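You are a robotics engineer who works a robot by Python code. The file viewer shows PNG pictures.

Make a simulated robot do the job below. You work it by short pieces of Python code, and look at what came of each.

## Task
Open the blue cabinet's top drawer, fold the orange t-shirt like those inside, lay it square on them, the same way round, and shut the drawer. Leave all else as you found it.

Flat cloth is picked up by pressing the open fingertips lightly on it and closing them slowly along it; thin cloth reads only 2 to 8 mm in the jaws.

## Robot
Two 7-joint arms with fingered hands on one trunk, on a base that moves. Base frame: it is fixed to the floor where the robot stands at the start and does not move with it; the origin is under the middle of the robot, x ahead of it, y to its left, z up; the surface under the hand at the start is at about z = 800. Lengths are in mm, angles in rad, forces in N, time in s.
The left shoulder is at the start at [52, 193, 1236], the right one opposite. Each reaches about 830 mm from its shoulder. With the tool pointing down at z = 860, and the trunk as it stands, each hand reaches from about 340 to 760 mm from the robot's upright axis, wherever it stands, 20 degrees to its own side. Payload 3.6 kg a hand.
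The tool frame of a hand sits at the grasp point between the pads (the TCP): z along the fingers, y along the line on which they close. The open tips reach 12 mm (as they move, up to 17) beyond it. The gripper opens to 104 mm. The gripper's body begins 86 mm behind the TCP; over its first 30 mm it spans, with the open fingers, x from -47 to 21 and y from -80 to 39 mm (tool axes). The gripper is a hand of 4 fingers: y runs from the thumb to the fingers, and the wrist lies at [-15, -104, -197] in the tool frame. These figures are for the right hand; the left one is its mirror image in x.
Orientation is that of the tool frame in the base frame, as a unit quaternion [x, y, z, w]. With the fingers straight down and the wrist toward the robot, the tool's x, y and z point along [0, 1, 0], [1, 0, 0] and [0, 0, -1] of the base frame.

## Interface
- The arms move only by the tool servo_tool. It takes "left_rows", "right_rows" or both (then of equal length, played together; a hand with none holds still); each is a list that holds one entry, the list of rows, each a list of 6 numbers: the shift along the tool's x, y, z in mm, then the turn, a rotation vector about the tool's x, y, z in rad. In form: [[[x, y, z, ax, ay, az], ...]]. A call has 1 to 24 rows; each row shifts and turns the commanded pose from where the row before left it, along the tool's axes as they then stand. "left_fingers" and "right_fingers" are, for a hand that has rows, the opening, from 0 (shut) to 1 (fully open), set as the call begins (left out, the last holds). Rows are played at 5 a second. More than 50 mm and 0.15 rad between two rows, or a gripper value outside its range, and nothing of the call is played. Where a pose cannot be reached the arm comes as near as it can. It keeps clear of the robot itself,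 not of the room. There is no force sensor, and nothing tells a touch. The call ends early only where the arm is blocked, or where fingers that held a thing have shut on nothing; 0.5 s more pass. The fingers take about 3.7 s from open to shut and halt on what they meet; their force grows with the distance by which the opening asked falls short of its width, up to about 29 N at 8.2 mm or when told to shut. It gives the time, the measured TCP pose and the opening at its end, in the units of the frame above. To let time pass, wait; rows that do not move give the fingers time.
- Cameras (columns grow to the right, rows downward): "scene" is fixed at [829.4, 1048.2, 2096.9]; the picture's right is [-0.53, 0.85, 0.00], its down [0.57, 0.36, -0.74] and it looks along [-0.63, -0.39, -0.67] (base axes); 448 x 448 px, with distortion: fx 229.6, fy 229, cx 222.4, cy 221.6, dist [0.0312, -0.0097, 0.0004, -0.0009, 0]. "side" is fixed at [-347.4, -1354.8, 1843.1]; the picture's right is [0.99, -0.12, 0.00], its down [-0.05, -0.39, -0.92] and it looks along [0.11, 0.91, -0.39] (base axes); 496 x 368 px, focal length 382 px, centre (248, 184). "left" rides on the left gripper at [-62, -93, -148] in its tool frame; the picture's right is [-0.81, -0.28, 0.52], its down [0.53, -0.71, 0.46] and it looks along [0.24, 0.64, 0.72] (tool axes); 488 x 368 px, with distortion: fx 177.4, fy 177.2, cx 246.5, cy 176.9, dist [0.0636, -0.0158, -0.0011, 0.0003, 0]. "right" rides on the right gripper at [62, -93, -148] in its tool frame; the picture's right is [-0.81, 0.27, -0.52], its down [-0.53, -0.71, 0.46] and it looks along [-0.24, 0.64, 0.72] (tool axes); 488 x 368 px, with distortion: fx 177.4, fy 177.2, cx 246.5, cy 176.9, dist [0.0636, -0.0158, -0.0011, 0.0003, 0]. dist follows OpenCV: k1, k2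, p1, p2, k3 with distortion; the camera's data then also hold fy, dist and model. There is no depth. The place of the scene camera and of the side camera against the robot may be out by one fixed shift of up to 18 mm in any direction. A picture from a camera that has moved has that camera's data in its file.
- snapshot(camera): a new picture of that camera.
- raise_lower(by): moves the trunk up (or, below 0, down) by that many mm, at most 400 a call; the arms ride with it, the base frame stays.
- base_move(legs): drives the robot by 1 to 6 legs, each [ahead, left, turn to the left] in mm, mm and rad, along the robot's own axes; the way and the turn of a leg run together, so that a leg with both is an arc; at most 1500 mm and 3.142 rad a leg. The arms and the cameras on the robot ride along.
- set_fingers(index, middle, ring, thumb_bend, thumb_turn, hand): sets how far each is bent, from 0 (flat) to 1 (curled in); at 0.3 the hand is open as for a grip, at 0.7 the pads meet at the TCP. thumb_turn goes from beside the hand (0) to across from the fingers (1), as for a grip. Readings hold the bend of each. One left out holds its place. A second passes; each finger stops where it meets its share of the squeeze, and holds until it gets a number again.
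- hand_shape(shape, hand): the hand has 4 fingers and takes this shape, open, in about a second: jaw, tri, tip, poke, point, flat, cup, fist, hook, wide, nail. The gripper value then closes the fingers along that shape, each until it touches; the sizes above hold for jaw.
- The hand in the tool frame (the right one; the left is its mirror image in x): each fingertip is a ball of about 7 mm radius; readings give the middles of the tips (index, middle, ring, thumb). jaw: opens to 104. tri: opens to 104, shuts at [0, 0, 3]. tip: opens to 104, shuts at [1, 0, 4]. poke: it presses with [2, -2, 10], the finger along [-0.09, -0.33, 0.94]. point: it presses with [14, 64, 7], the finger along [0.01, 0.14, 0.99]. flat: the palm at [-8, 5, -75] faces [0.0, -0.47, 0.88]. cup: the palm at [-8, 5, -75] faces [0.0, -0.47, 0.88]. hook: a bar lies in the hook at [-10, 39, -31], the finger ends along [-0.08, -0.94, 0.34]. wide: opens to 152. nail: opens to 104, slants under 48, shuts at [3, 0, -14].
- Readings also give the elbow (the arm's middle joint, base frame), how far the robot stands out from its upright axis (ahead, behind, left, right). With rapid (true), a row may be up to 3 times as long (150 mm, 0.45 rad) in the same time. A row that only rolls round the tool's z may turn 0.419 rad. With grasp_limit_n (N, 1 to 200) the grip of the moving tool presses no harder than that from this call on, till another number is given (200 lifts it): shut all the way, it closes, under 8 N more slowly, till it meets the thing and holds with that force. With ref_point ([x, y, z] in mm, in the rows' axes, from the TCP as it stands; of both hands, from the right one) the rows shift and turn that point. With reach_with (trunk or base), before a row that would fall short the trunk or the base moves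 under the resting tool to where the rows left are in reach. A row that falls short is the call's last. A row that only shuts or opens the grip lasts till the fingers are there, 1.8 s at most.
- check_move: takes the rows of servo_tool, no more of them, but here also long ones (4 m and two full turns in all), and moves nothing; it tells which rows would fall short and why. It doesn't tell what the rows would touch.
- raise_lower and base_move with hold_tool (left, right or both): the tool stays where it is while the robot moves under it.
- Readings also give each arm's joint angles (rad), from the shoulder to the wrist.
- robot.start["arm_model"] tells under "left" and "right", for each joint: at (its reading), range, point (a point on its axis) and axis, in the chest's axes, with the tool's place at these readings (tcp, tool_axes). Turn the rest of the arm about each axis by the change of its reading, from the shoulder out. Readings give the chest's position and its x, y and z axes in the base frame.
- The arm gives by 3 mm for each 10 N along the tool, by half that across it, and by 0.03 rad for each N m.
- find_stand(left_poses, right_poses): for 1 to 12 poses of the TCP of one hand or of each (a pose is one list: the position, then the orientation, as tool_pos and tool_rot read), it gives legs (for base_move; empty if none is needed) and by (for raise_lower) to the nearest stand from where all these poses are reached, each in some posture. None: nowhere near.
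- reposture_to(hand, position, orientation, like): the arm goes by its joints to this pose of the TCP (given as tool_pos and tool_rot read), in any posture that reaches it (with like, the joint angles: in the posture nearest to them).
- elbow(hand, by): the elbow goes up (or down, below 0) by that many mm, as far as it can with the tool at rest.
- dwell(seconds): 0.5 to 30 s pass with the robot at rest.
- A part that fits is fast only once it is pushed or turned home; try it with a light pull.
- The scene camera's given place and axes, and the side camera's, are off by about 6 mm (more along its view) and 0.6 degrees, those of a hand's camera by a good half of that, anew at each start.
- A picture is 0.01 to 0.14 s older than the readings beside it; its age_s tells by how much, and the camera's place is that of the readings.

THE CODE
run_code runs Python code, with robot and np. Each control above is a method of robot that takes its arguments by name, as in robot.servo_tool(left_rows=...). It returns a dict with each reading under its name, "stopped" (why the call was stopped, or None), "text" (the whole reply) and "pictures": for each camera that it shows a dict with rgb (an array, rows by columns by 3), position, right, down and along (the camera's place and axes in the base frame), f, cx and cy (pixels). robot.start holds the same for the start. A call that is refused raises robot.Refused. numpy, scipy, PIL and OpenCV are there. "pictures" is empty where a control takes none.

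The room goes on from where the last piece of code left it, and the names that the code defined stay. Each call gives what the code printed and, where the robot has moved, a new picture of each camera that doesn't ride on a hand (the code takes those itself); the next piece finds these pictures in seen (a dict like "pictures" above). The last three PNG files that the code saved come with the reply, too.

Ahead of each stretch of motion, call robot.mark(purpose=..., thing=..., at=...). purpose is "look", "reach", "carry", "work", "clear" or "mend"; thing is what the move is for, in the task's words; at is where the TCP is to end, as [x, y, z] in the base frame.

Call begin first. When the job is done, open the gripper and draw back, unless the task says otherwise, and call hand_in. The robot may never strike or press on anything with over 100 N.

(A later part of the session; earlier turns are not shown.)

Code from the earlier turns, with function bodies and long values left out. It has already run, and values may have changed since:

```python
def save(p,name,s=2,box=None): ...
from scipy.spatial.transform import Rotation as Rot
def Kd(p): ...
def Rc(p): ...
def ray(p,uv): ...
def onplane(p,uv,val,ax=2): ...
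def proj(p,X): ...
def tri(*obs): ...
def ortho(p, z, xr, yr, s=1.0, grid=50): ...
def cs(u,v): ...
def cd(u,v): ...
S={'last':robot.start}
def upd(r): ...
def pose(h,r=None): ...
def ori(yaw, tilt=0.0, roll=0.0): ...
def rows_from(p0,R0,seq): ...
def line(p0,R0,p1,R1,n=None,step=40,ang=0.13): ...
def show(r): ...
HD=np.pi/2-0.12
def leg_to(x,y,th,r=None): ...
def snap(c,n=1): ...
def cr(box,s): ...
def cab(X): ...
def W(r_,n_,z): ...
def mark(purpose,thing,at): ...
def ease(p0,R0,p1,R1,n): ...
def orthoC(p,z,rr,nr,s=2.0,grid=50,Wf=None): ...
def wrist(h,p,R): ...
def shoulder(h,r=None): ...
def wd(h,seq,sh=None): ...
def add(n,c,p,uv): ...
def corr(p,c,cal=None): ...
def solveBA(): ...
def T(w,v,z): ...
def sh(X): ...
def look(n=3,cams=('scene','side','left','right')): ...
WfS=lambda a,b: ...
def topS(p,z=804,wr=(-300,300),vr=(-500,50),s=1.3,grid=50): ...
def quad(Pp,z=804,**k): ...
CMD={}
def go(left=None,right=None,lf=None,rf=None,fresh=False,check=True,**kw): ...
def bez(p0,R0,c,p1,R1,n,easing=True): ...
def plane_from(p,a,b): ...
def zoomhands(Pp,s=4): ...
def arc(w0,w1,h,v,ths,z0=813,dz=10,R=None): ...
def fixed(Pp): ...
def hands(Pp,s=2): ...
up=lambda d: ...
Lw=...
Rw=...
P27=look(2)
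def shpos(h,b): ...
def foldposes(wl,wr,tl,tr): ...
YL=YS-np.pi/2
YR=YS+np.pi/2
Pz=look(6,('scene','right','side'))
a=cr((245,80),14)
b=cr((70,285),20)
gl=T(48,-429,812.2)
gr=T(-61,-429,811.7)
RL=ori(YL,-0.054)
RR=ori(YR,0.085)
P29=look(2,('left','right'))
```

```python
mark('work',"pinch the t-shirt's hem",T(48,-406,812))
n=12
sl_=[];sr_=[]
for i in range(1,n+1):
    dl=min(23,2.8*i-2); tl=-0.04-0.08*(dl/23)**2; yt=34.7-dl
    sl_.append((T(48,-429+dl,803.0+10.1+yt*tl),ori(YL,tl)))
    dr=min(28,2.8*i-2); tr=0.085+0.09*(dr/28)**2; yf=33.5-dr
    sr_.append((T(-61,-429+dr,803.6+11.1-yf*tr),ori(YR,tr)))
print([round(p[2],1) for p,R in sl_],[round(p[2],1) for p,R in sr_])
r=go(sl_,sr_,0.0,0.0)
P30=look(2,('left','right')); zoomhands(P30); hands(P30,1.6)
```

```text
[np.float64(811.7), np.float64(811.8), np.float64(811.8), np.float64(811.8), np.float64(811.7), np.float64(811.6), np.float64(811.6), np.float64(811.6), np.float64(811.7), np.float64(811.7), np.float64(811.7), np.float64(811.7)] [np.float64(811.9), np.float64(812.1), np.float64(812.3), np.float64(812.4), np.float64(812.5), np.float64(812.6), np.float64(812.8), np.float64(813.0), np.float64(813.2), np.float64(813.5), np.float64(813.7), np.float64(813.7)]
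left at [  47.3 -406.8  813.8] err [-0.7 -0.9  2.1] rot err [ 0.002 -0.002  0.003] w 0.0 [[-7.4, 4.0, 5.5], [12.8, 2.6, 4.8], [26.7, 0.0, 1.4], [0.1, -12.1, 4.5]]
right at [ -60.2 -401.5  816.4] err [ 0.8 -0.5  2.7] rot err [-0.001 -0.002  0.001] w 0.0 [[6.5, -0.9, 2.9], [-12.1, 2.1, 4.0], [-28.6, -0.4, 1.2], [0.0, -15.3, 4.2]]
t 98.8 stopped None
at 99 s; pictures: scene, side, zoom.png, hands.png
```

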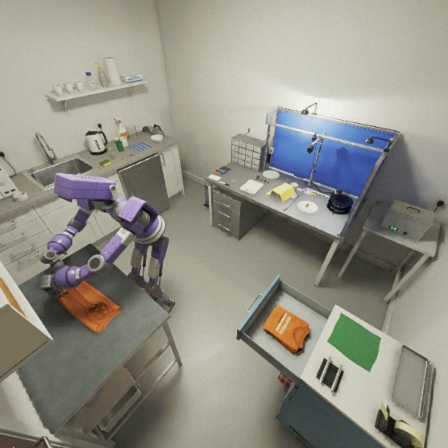

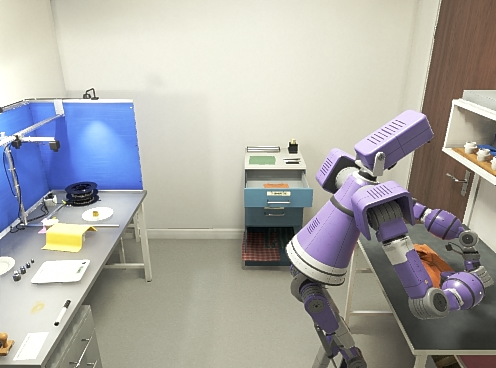

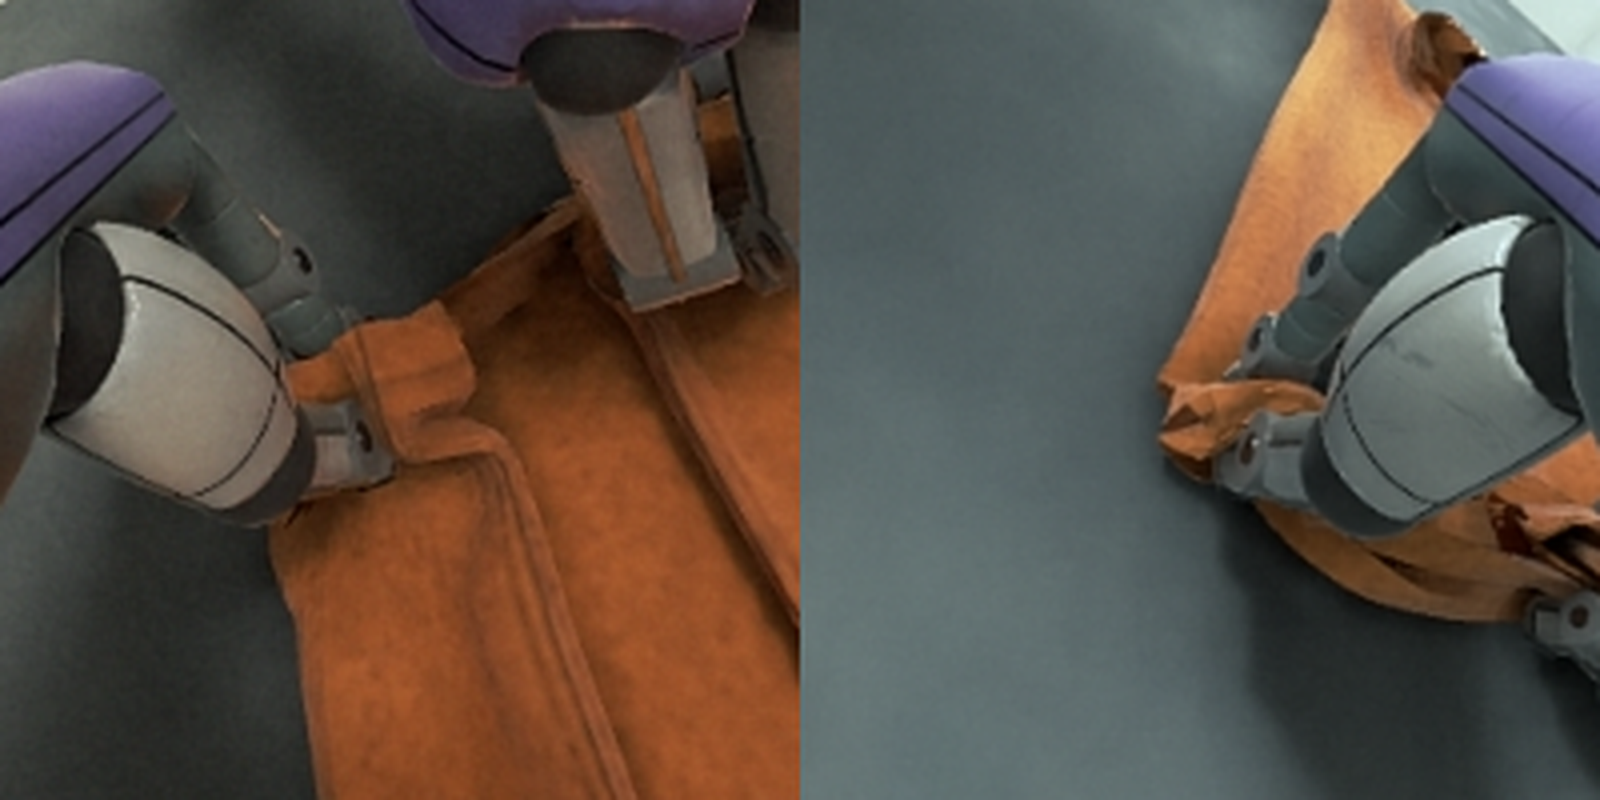

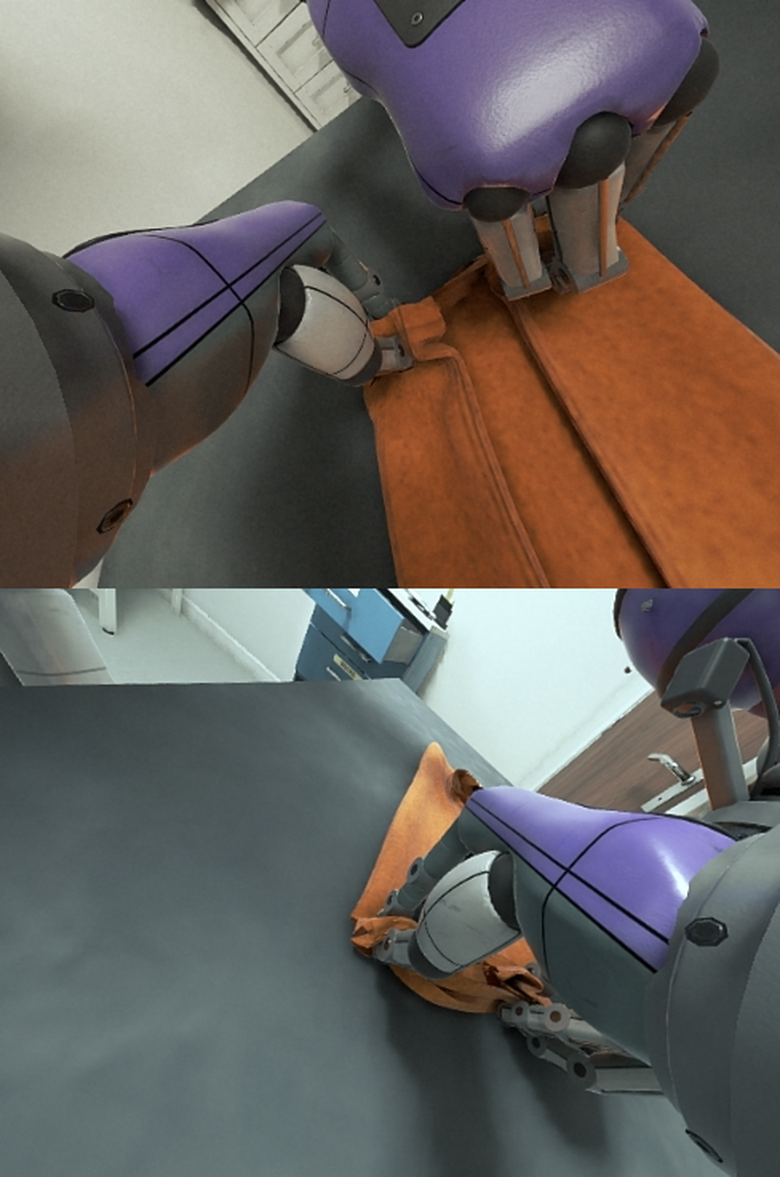

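```python
mark('work',"fold the t-shirt's hem up to the collar",T(50,-62,838))
ths=np.array([0.05,0.17,0.34,0.54,0.76,0.98,1.2,1.42,1.64,1.86,2.08,2.28,2.46,2.6,2.7])
def f2(t):
    a=t/2.9
    z=814+128*np.sin(t)+8*t/np.pi
    return (T(48+10*a,-236-170*np.cos(t),z),ori(YL,-0.12+0.77*a)),(T(-61+10*a,-231-170*np.cos(t),z),ori(YR,0.175-0.62*a))
sl_=[f2(t)[0] for t in ths]; sr_=[f2(t)[1] for t in ths]
r=go(sl_[:4],sr_[:4])
gap=lambda h:S['last'][h+'_fingertips'][0][1]-S['last'][h+'_fingertips'][3][1]
print(gap('left'),gap('right'))
if min(gap('left'),gap('right'))>8:
    r=go(sl_[4:],sr_[4:])
P31=look(2); hands(P31); fixed(P31); save(quad(P31,808,wr=(-200,200),vr=(-400,100),s=1.6),'o.png',1)
```

```text
left at [  49.3 -382.4  881.2] err [-0.5 -0.6  0. ] rot err [ 0.001 -0.002  0.003] w 0.0 [[-6.9, 5.6, 4.8], [12.0, 4.1, 5.8], [26.7, 0.0, 1.4], [-0.1, -11.3, 4.6]]
right at [ -59.1 -376.8  882.1] err [ 0.1 -0.   0.9] rot err [ 0.001 -0.001 -0.001] w 0.0 [[7.7, 0.0, 2.6], [-11.3, 3.2, 6.4], [-28.6, -0.4, 1.2], [0.0, -15.3, 4.2]]
t 100.4 stopped None
16.9 15.3
left at [ 56.7 -82.9 875.6] err [-0.6 -0.6  0. ] rot err [ 0.002 -0.002  0.   ] w 0.0 [[-6.9, 5.6, 4.8], [12.0, 4.1, 5.8], [26.7, 0.0, 1.4], [0.2, -9.8, 3.4]]
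right at [-51.7 -77.4 876.2] err [ 0.  -0.1  0.6] rot err [0.004 0.002 0.001] w 0.0 [[5.8, 0.3, 2.5], [-11.4, 2.9, 4.0], [-28.6, -0.4, 1.2], [0.0, -15.3, 4.2]]
t 103.5 stopped None
at 104 s; pictures: scene, side, hands.png, fix.png, o.png
```

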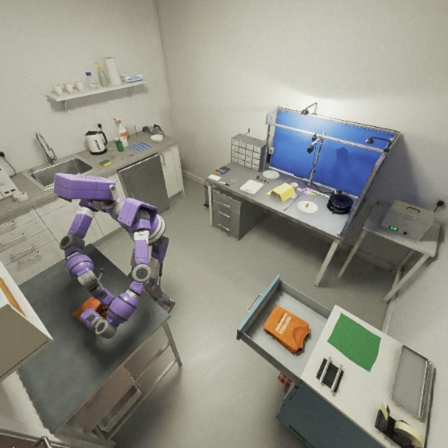

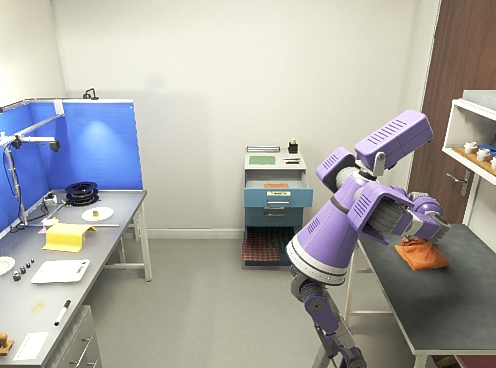

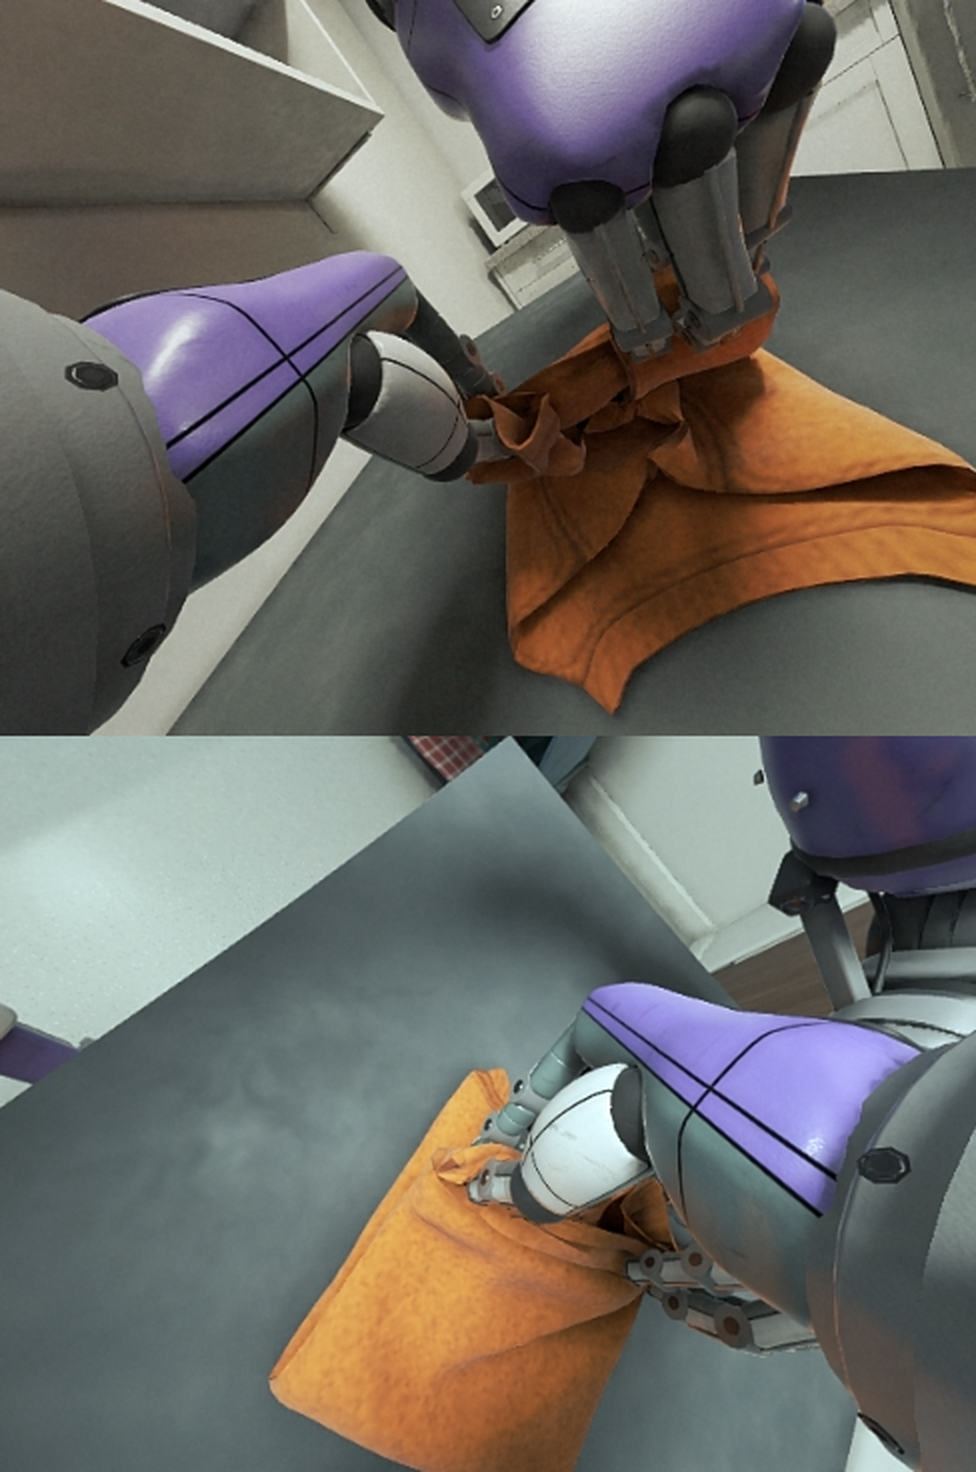

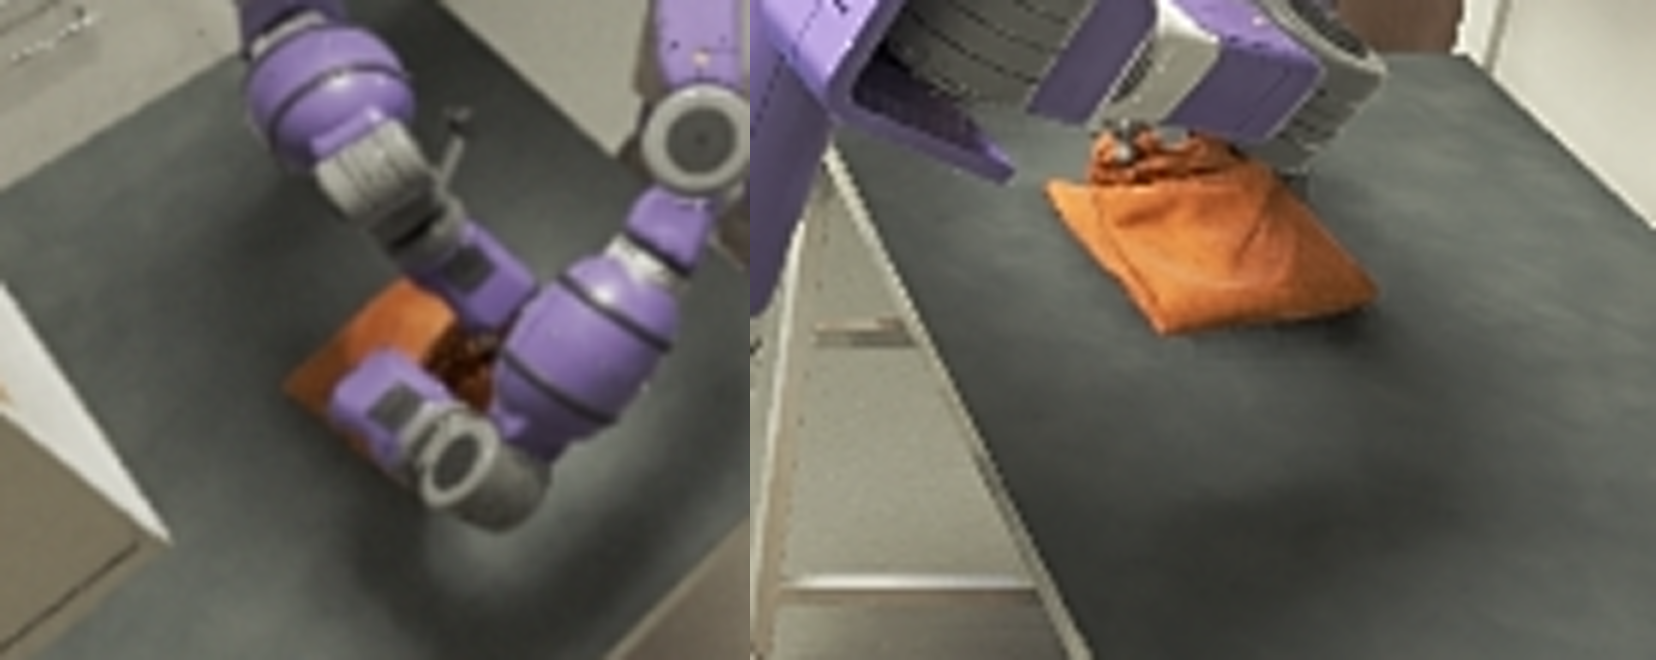

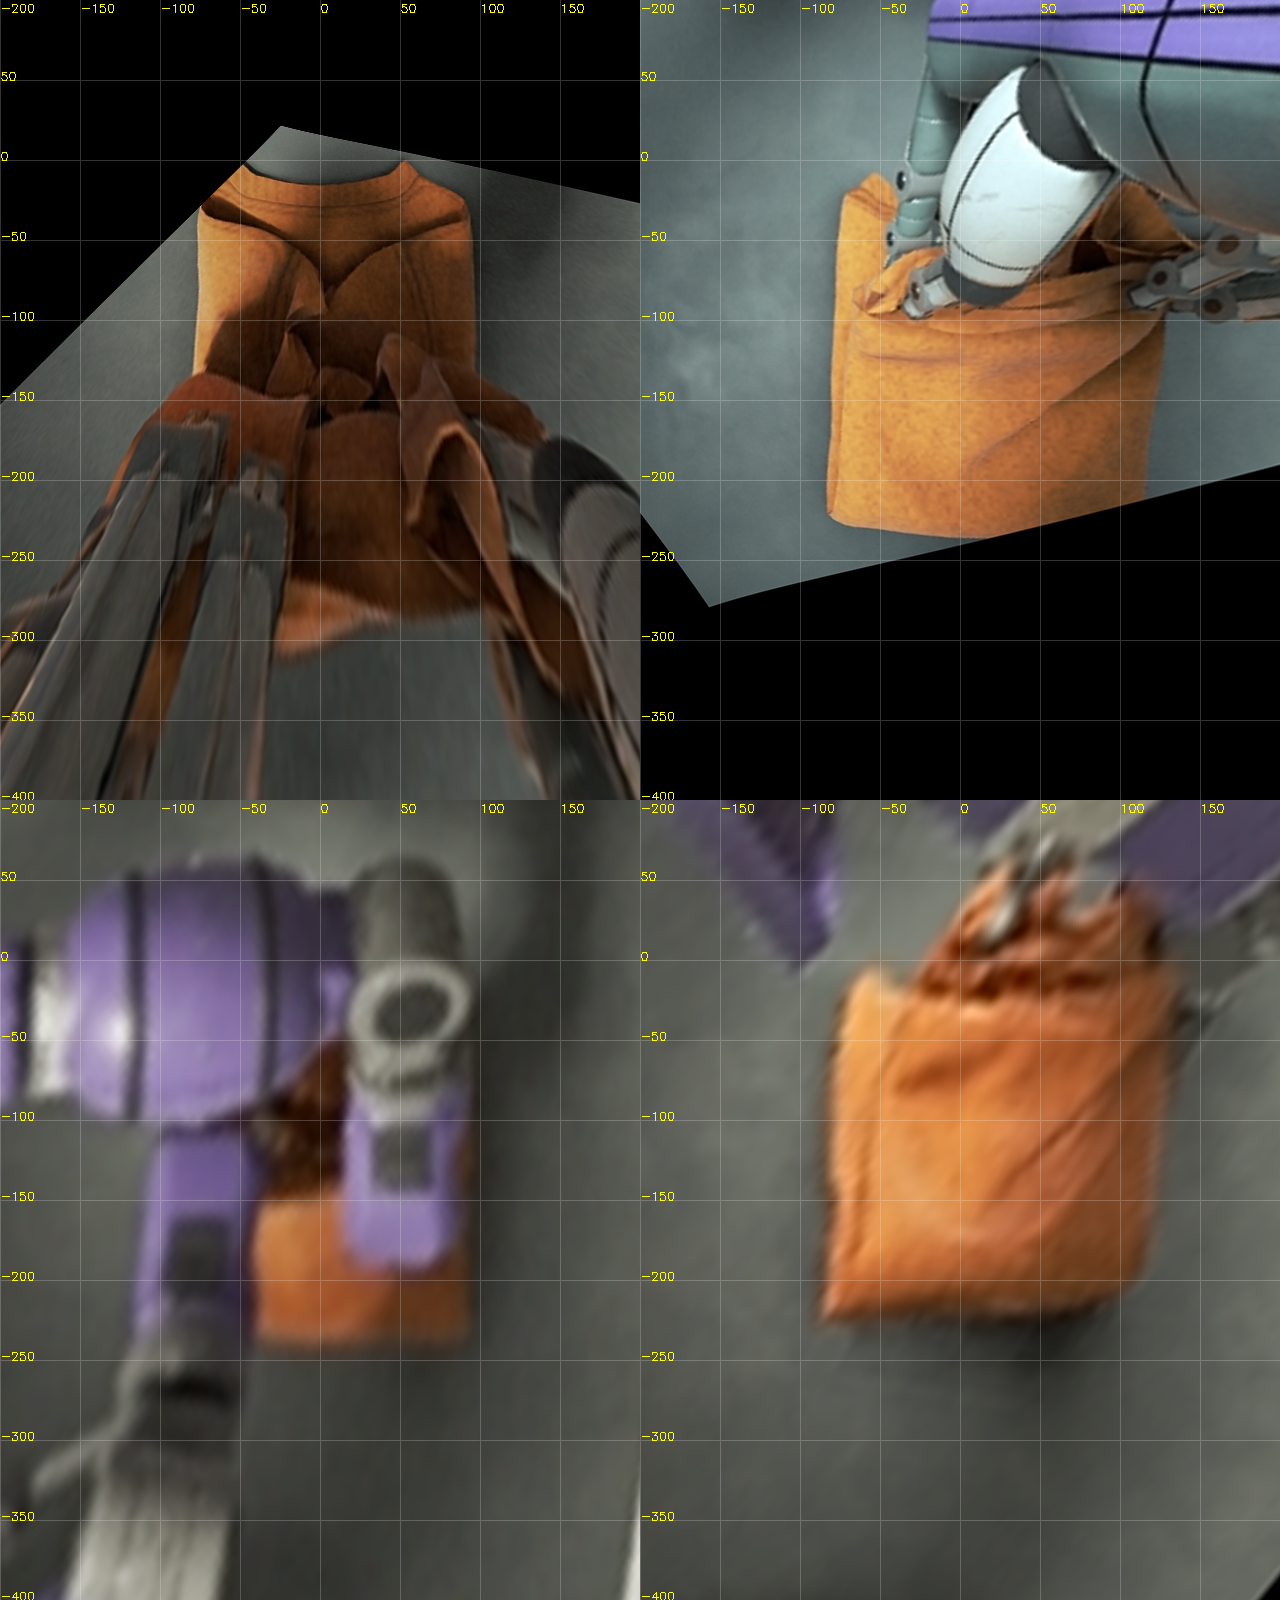

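```python
sl_=[(T(58,v,z),ori(YL,t)) for v,z,t in ((-74,862,0.62),(-66,848,0.64),(-62,839,0.65))]
sr_=[(T(-51,v,z),ori(YR,t)) for v,z,t in ((-69,862,-0.42),(-61,848,-0.43),(-57,839,-0.43))]
r=go(sl_,sr_)
mark('clear',"let go of the t-shirt's hem",T(58,-28,838))
Lw=[(-60,838.5,0.58),(-56,838.5,0.47),(-51,838.5,0.35),(-46,838,0.23),(-41,838,0.11),(-36,838,0),(-32,837.5,-0.09),(-28,837.5,-0.15)]
Rw=[(-55,838,-0.38),(-52,837.5,-0.29),(-48,837,-0.2),(-44,837,-0.1),(-40,837,-0.01),(-36,837.5,0.08),(-31,838,0.15),(-27,838,0.2)]
r=go([(T(58,v,z),ori(YL,t)) for v,z,t in Lw],[(T(-51,v,z),ori(YR,t)) for v,z,t in Rw],0.43,0.43)
P32=look(2); hands(P32); fixed(P32); save(quad(P32,818,wr=(-200,200),vr=(-300,100),s=1.8),'o.png',1)
```

```text
left hand would fall short: row 3 (row 3: the arm is stretched; short by 4.0 mm and 0.0 rad; the last pose is in reach with the trunk moved by -100.0 mm; with reach_with the robot looks for a place from which the rows are in reach)
left fingertips at the last pose, as now bent (base frame): [[712.0, 149.0, 838.0], [731.0, 150.0, 837.0], [746.0, 157.0, 839.0], [719.0, 163.0, 831.0]]
right fingertips at the last pose, as now bent (base frame): [[604.0, 158.0, 837.0], [621.0, 160.0, 835.0], [638.0, 159.0, 839.0], [610.0, 144.0, 842.0]]
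Traceback (most recent call last):
  File "code57", line 4, in <module>
    r=go(sl_,sr_)
  File "code24", line 11, in go
    if 'fall short' in t: print(t); raise RuntimeError('out of reach')
                                    ^^^^^^^^^^^^^^^^^^^^^^^^^^^^^^^^^^
RuntimeError: out of reach
at 104 s; pictures: scene, side
```

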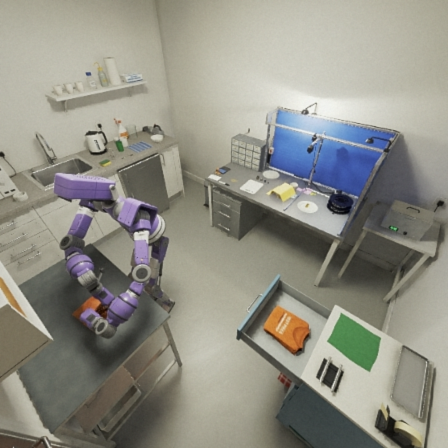

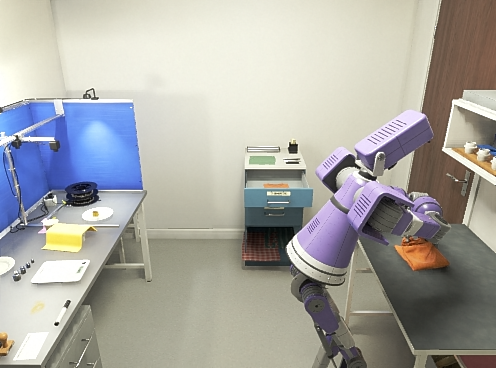

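```python
mark('work',"fold the t-shirt's hem up to the collar",T(58,-62,839))
sl_=[(T(58,v,z),ori(YL,t)) for v,z,t in ((-74,862,0.58),(-66,848,0.56),(-62,839,0.54))]
r=go(sl_,sr_)
mark('clear',"let go of the t-shirt's hem",T(58,-28,838))
Lw=[(-60,838.5,0.48),(-56,838.5,0.39),(-51,838.5,0.29),(-46,838,0.19),(-41,838,0.09),(-36,838,0),(-32,837.5,-0.09),(-28,837.5,-0.15)]
Rw=[(-55,838,-0.38),(-52,837.5,-0.29),(-48,837,-0.2),(-44,837,-0.1),(-40,837,-0.01),(-36,837.5,0.08),(-31,838,0.15),(-27,838,0.2)]
r=go([(T(58,v,z),ori(YL,t)) for v,z,t in Lw],[(T(-51,v,z),ori(YR,t)) for v,z,t in Rw],0.43,0.43)
P32=look(2); hands(P32); fixed(P32); save(quad(P32,818,wr=(-200,200),vr=(-300,100),s=1.8),'o.png',1)
```

```text
left at [ 57.7 -62.3 839.2] err [-0.3 -0.3  0.2] rot err [ 0.003 -0.002  0.002] w 0.0 [[-6.9, 5.6, 4.8], [12.0, 4.1, 5.8], [26.7, 0.0, 1.4], [0.2, -9.8, 3.4]]
right at [-50.9 -56.7 839.7] err [0.1 0.3 0.7] rot err [ 0.003 -0.004  0.002] w 0.0 [[5.8, 0.3, 2.5], [-11.4, 2.9, 4.0], [-28.6, -0.4, 1.2], [0.0, -15.3, 4.2]]
t 104.7 stopped None
left at [ 57.9 -28.6 837.1] err [-0.1 -0.6 -0.4] rot err [ 0.006 -0.004  0.   ] w 45.5 [[-6.2, 29.1, 2.8], [10.7, 30.4, 3.7], [28.1, 30.0, 0.5], [-0.1, -30.2, 2.1]]
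right at [-51.  -26.6 839. ] err [0.  0.4 1. ] rot err [ 0.    -0.001  0.003] w 45.0 [[5.2, 28.8, 3.7], [-10.7, 29.6, 4.7], [-27.4, 30.4, 0.4], [-0.8, -30.7, 2.5]]
t 106.8 stopped None
at 107 s; pictures: scene, side, hands.png, fix.png, o.png
```

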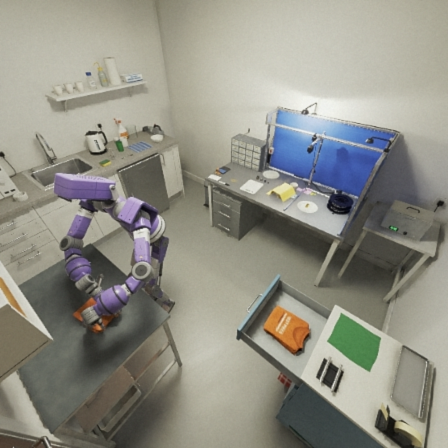

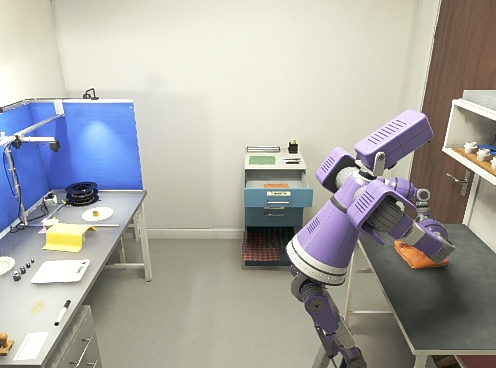

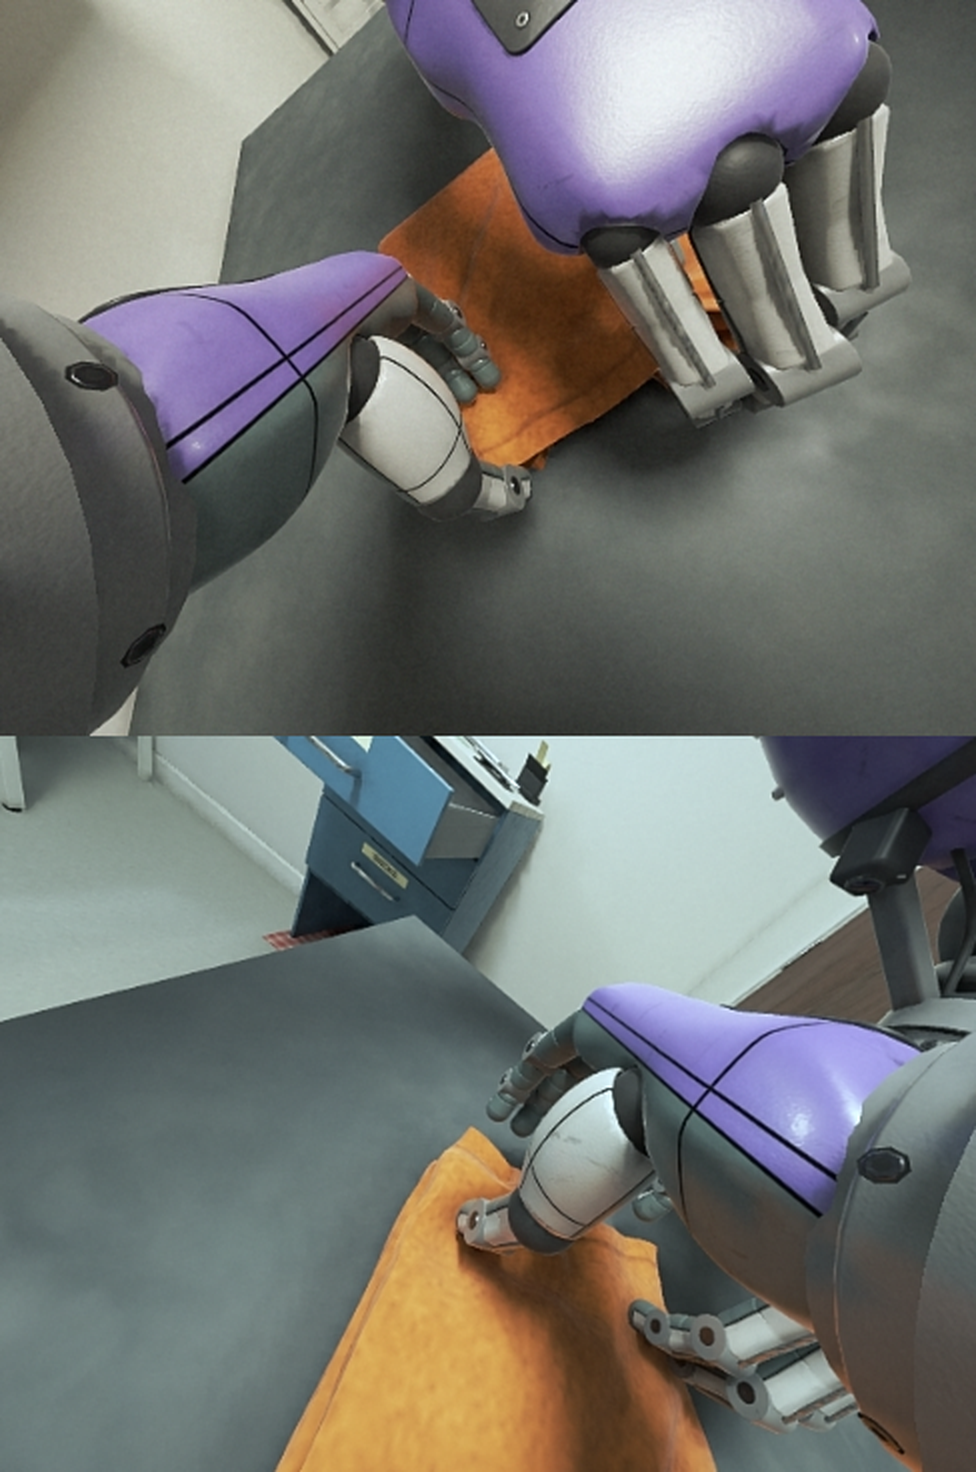

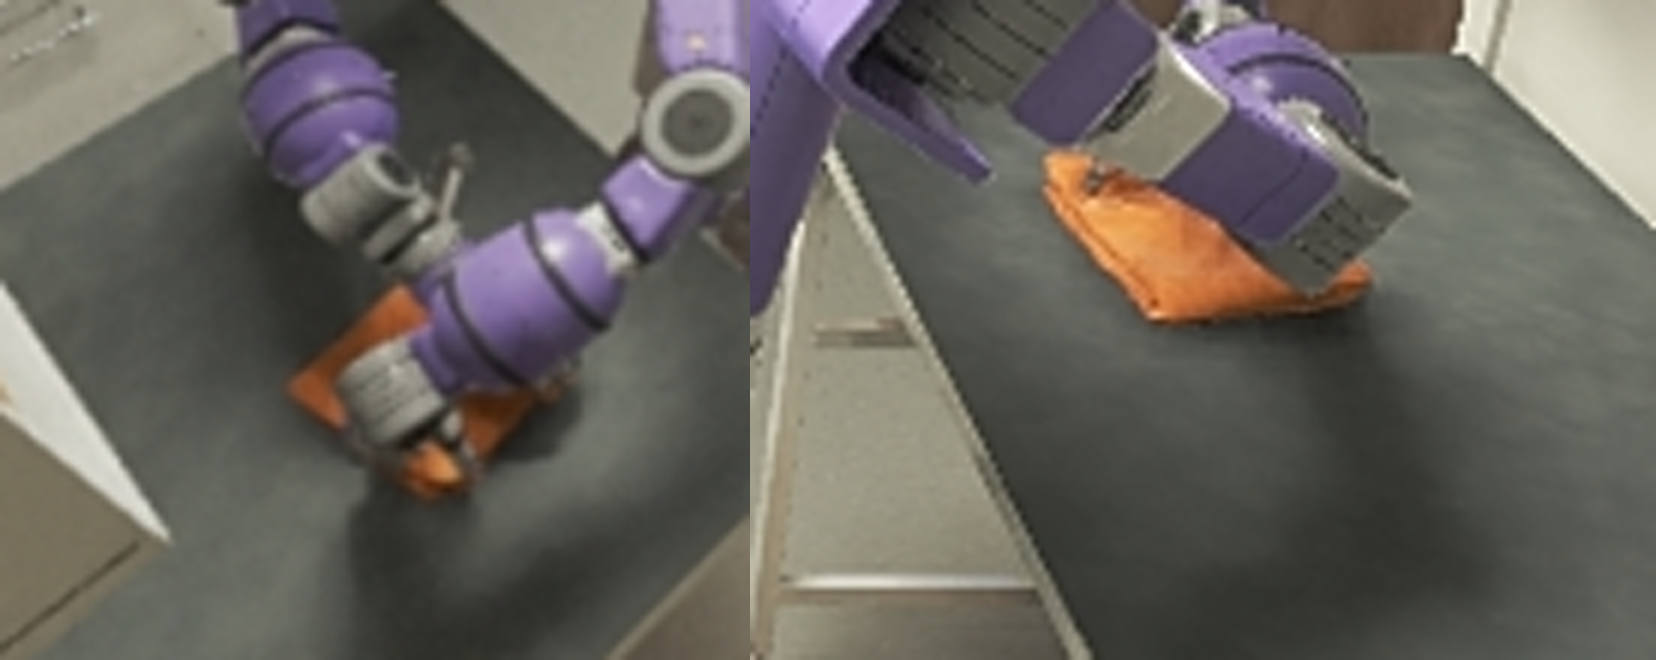

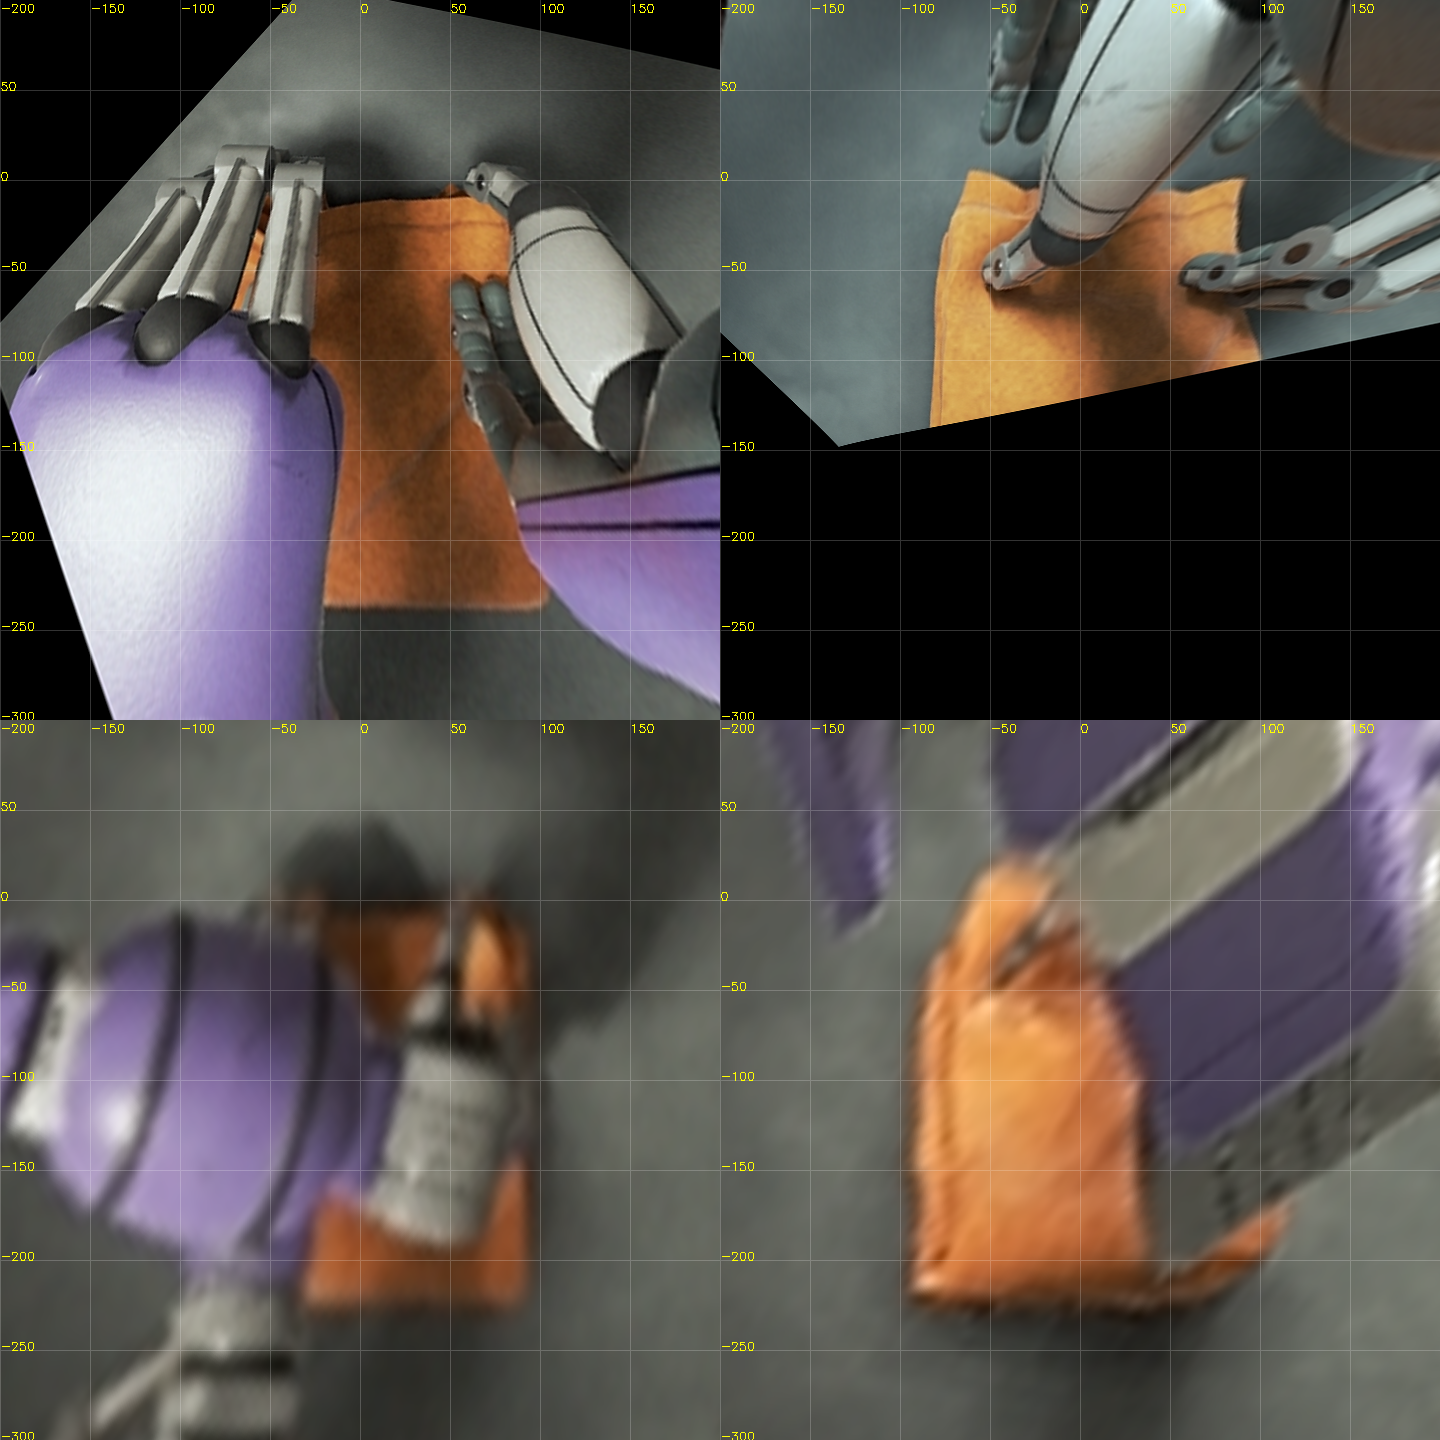

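```python
def pair(c,psi,tilt,sep=110,roll=0.28,yaw=0.04):
    lft=np.array([-np.sin(psi),np.cos(psi),0]); c=np.array(c,float)
    return (c+lft*sep/2,ori(psi-yaw,tilt,-roll)),(c-lft*sep/2,ori(psi+yaw,tilt,roll))
def as_here(ps,b):
    # a pose as it stands to a robot at b, carried over to the robot's present place
    x,y,th=S['last']['robot x, y, heading']; D=Rot.from_euler('z',th-b[2])
    return [(D.apply(np.array(p)-[b[0],b[1],0])+[x,y,0],D*R) for p,R in ps]
BP=(240,230,-0.5)
tips=np.array([[6,32,3.8],[-11,32,4],[-28,32,0.2],[0,-32,2.7]])
for t in (0,-0.06,-0.12):
    (_,_),(p,R)=pair(T(4,-205,820),YL,t); print(t,[sh(p+R.apply(q)-up(7)) for q in tips])
path=[pair(T(4,-205,900),YL,-0.05),pair(T(4,-205,817),YL,-0.05),pair(T(4,-150,940),YL,0.1),pair(T(4,-60,1050),YL,0.3)]
cF=np.array([BP[0],BP[1],1090])+Rot.from_euler('z',BP[2]).apply([520,0,0])
path+=[pair((T(4,-60,1070)+cF)/2,(YL+BP[2])/2,0.35),pair(cF,BP[2],0.35)]
BD=(*W(20,-705,0)[:2],HD)
pathD=[pair(W(20,-70,1060),HD,0.3),pair(W(20,-70,985),HD,0.25),pair(W(20,-160,900),HD,0.15),pair(W(20,-245,805),HD,0.05)]
Ls=as_here([a for a,b in path],BP)+as_here([a for a,b in pathD],BD); Rs=as_here([b for a,b in path],BP)+as_here([b for a,b in pathD],BD)
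print(wd('left',Ls),wd('right',Rs))
pl,Rl=CMD['left']; pr,Rr_=CMD['right']
midR=((pr+Rs[0][0])/2+[-60,0,50],ori(0.25,0.1)); midL=((pl+Ls[0][0])/2+[0,30,50],ori(-1.3,0))
print(robot.check_move(left_rows=[rows_from(pl,Rl,[(pl+up(50),Rl),midL]+Ls)],right_rows=[rows_from(pr,Rr_,[(pr+up(50),Rr_),midR]+Rs)])['text'])
print([sh(p) for p,R in (Ls[0],Rs[0])])
```

```text
0 [array([ -42.9, -236.7,  811. ]), array([ -59.2, -237.4,  806.1]), array([ -76.6, -238. ,  805.1]), array([ -51.5, -173. ,  810.4])]
-0.06 [array([ -42.4, -236.4,  809.2]), array([ -58.7, -237. ,  804.3]), array([ -76. , -238. ,  803.2]), array([ -52.1, -172.9,  812.3])]
-0.12 [array([ -41.9, -236. ,  807.4]), array([ -58.2, -236.6,  802.5]), array([ -75.5, -237.8,  801.4]), array([ -52.6, -172.9,  814.1])]
[517, 547, 468, 409, 336, 315, 436, 453, 407, 395] [381, 420, 397, 446, 324, 316, 437, 454, 408, 396]
right hand would fall short: row 5, 6, 7 (row 5: the arm would meet the robot's body; short by 11.0 mm and 0.017 rad; another posture of the arm reaches the last pose; with reach_with the robot looks for a place from which the rows are in reach)
left fingertips at the last pose, as now bent (base frame): [[697.0, -10.0, 804.0], [698.0, 6.0, 800.0], [699.0, 24.0, 799.0], [638.0, -3.0, 801.0]]
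right fingertips at the last pose, as now bent (base frame): [[699.0, -104.0, 804.0], [699.0, -120.0, 800.0], [701.0, -137.0, 799.0], [639.0, -112.0, 801.0]]
[array([  71. , -233.3,  900. ]), array([ -24.8, -287.4,  900. ])]
at 107 s; pictures: scene, side
```

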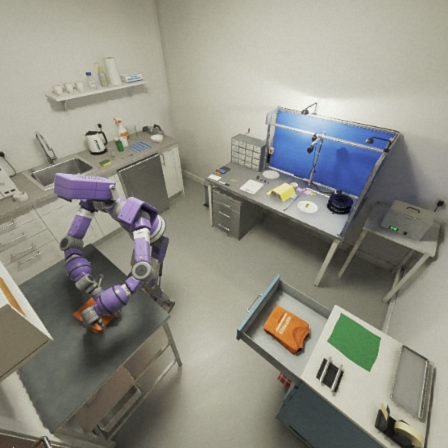

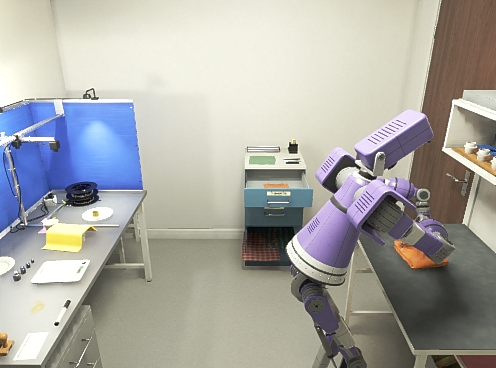

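```python
def plan(BP):
    path=[pair(T(4,-205,900),YL,-0.05),pair(T(4,-205,817),YL,-0.05),pair(T(4,-175,900),YL,0.05),pair(T(4,-130,980),YL,0.15),pair(T(4,-95,1040),YL,0.25)]
    cF=np.array([BP[0],BP[1],1090])+Rot.from_euler('z',BP[2]).apply([520,0,0])
    path+=[pair((T(4,-95,1070)+cF)/2,(YL+BP[2])/2,0.3),pair(cF,BP[2],0.35)]
    return as_here([a for a,b in path],BP),as_here([b for a,b in path],BP)
for BP in [(240,300,-0.5),(250,300,-0.65),(255,340,-0.75),(240,260,-0.6)]:
    Ls,Rs=plan(BP)
    midR=((pr+Rs[0][0])/2+[-60,0,50],ori(0.25,0.1)); midL=((pl+Ls[0][0])/2+[0,30,50],ori(-1.3,0))
    print(BP,wd('left',Ls),wd('right',Rs))
    print(robot.check_move(left_rows=[rows_from(pl,Rl,[(pl+up(50),Rl),midL]+Ls)],right_rows=[rows_from(pr,Rr_,[(pr+up(50),Rr_),midR]+Rs)])['text'].split('left fingertips')[0])
```

```text
(240, 300, -0.5) [557, 584, 528, 476, 443, 363, 315] [376, 416, 383, 375, 387, 311, 316]
right hand would fall short: row 7 (row 7: joint 6, 7 at its end (1 is at the shoulder); short by 47.0 mm and 0.07 rad; another posture of the arm reaches the last pose; with reach_with the robot looks for a place from which the rows are in reach)

(250, 300, -0.65) [521, 550, 493, 440, 407, 342, 315] [393, 431, 399, 389, 400, 316, 316]
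every row is in reach

(255, 340, -0.75) [524, 553, 494, 437, 401, 339, 315] [410, 447, 410, 393, 397, 319, 316]
every row is in reach

(240, 260, -0.6) [515, 544, 490, 440, 411, 343, 315] [395, 433, 406, 403, 419, 321, 316]
right hand would fall short: row 7 (row 7: joint 6, 7 at its end (1 is at the shoulder); short by 35.0 mm and 0.052 rad; another posture of the arm reaches the last pose; with reach_with the robot looks for a place from which the rows are in reach)
at 107 s; pictures: scene, side
```

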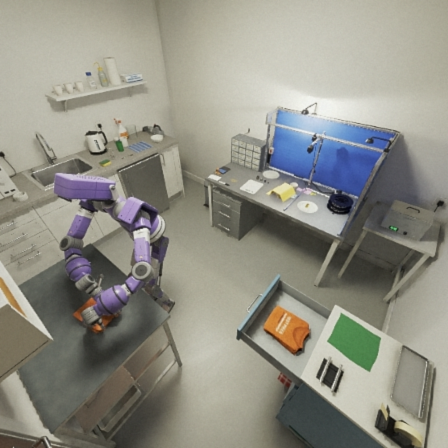

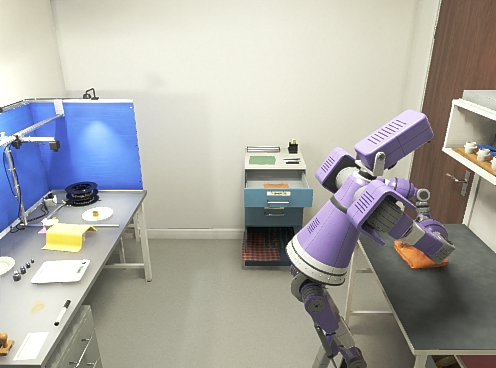

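```python
BP=(250,325,-0.72)
Ls,Rs=plan(BP)
print([sh(p) for p,R in (Ls[0],Rs[0])])
pl,Rl=CMD['left']; pr,Rr_=CMD['right']
a0=pl+up(22); b0=pr+up(22)
sl_=[(pl+up(7),Rl),(a0,Rl)]+bez(a0,Rl,pl+[45,0,85],Ls[0][0],Ls[0][1],20)
sr_=[(pr+up(7),Rr_),(b0,Rr_)]+bez(b0,Rr_,(pr+Rs[0][0])/2+[-70,-70,55],Rs[0][0],Rs[0][1],20)
print(max(np.linalg.norm(np.array(rows_from(pr,Rr_,sr_))[:,3:],axis=1)))
print([round(float(np.arctan2(*R.apply([0,1,0])[1::-1])),2) for p,R in sr_])
print(robot.check_move(left_rows=[rows_from(pl,Rl,sl_)],right_rows=[rows_from(pr,Rr_,sr_)])['text'])
idx=[1,6,11,16,21]
print(robot.check_move(left_rows=[rows_from(pl,Rl,[sl_[i] for i in idx]+Ls[1:])],right_rows=[rows_from(pr,Rr_,[sr_[i] for i in idx]+Rs[1:])])['text'])
```

```text
[array([ 104.7, -197.5,  900. ]), array([  23. , -271.1,  900. ])]
0.15220468000354326
[1.6, 1.6, 1.54, 1.46, 1.37, 1.26, 1.13, 1.0, 0.86, 0.71, 0.56, 0.4, 0.25, 0.1, -0.04, -0.18, -0.31, -0.43, -0.53, -0.62, -0.7, -0.76]
every row is in reach
left fingertips at the last pose, as now bent (base frame): [[783.0, -4.0, 897.0], [796.0, 6.0, 892.0], [809.0, 17.0, 891.0], [749.0, 45.0, 899.0]]
right fingertips at the last pose, as now bent (base frame): [[715.0, -68.0, 897.0], [704.0, -80.0, 892.0], [694.0, -92.0, 891.0], [668.0, -31.0, 899.0]]
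every row is in reach
left fingertips at the last pose, as now bent (base frame): [[756.0, -7.0, 1098.0], [758.0, 10.0, 1094.0], [757.0, 27.0, 1092.0], [701.0, -5.0, 1078.0]]
right fingertips at the last pose, as now bent (base frame): [[758.0, -106.0, 1098.0], [759.0, -122.0, 1093.0], [759.0, -139.0, 1093.0], [701.0, -109.0, 1077.0]]
at 107 s; pictures: scene, side
```

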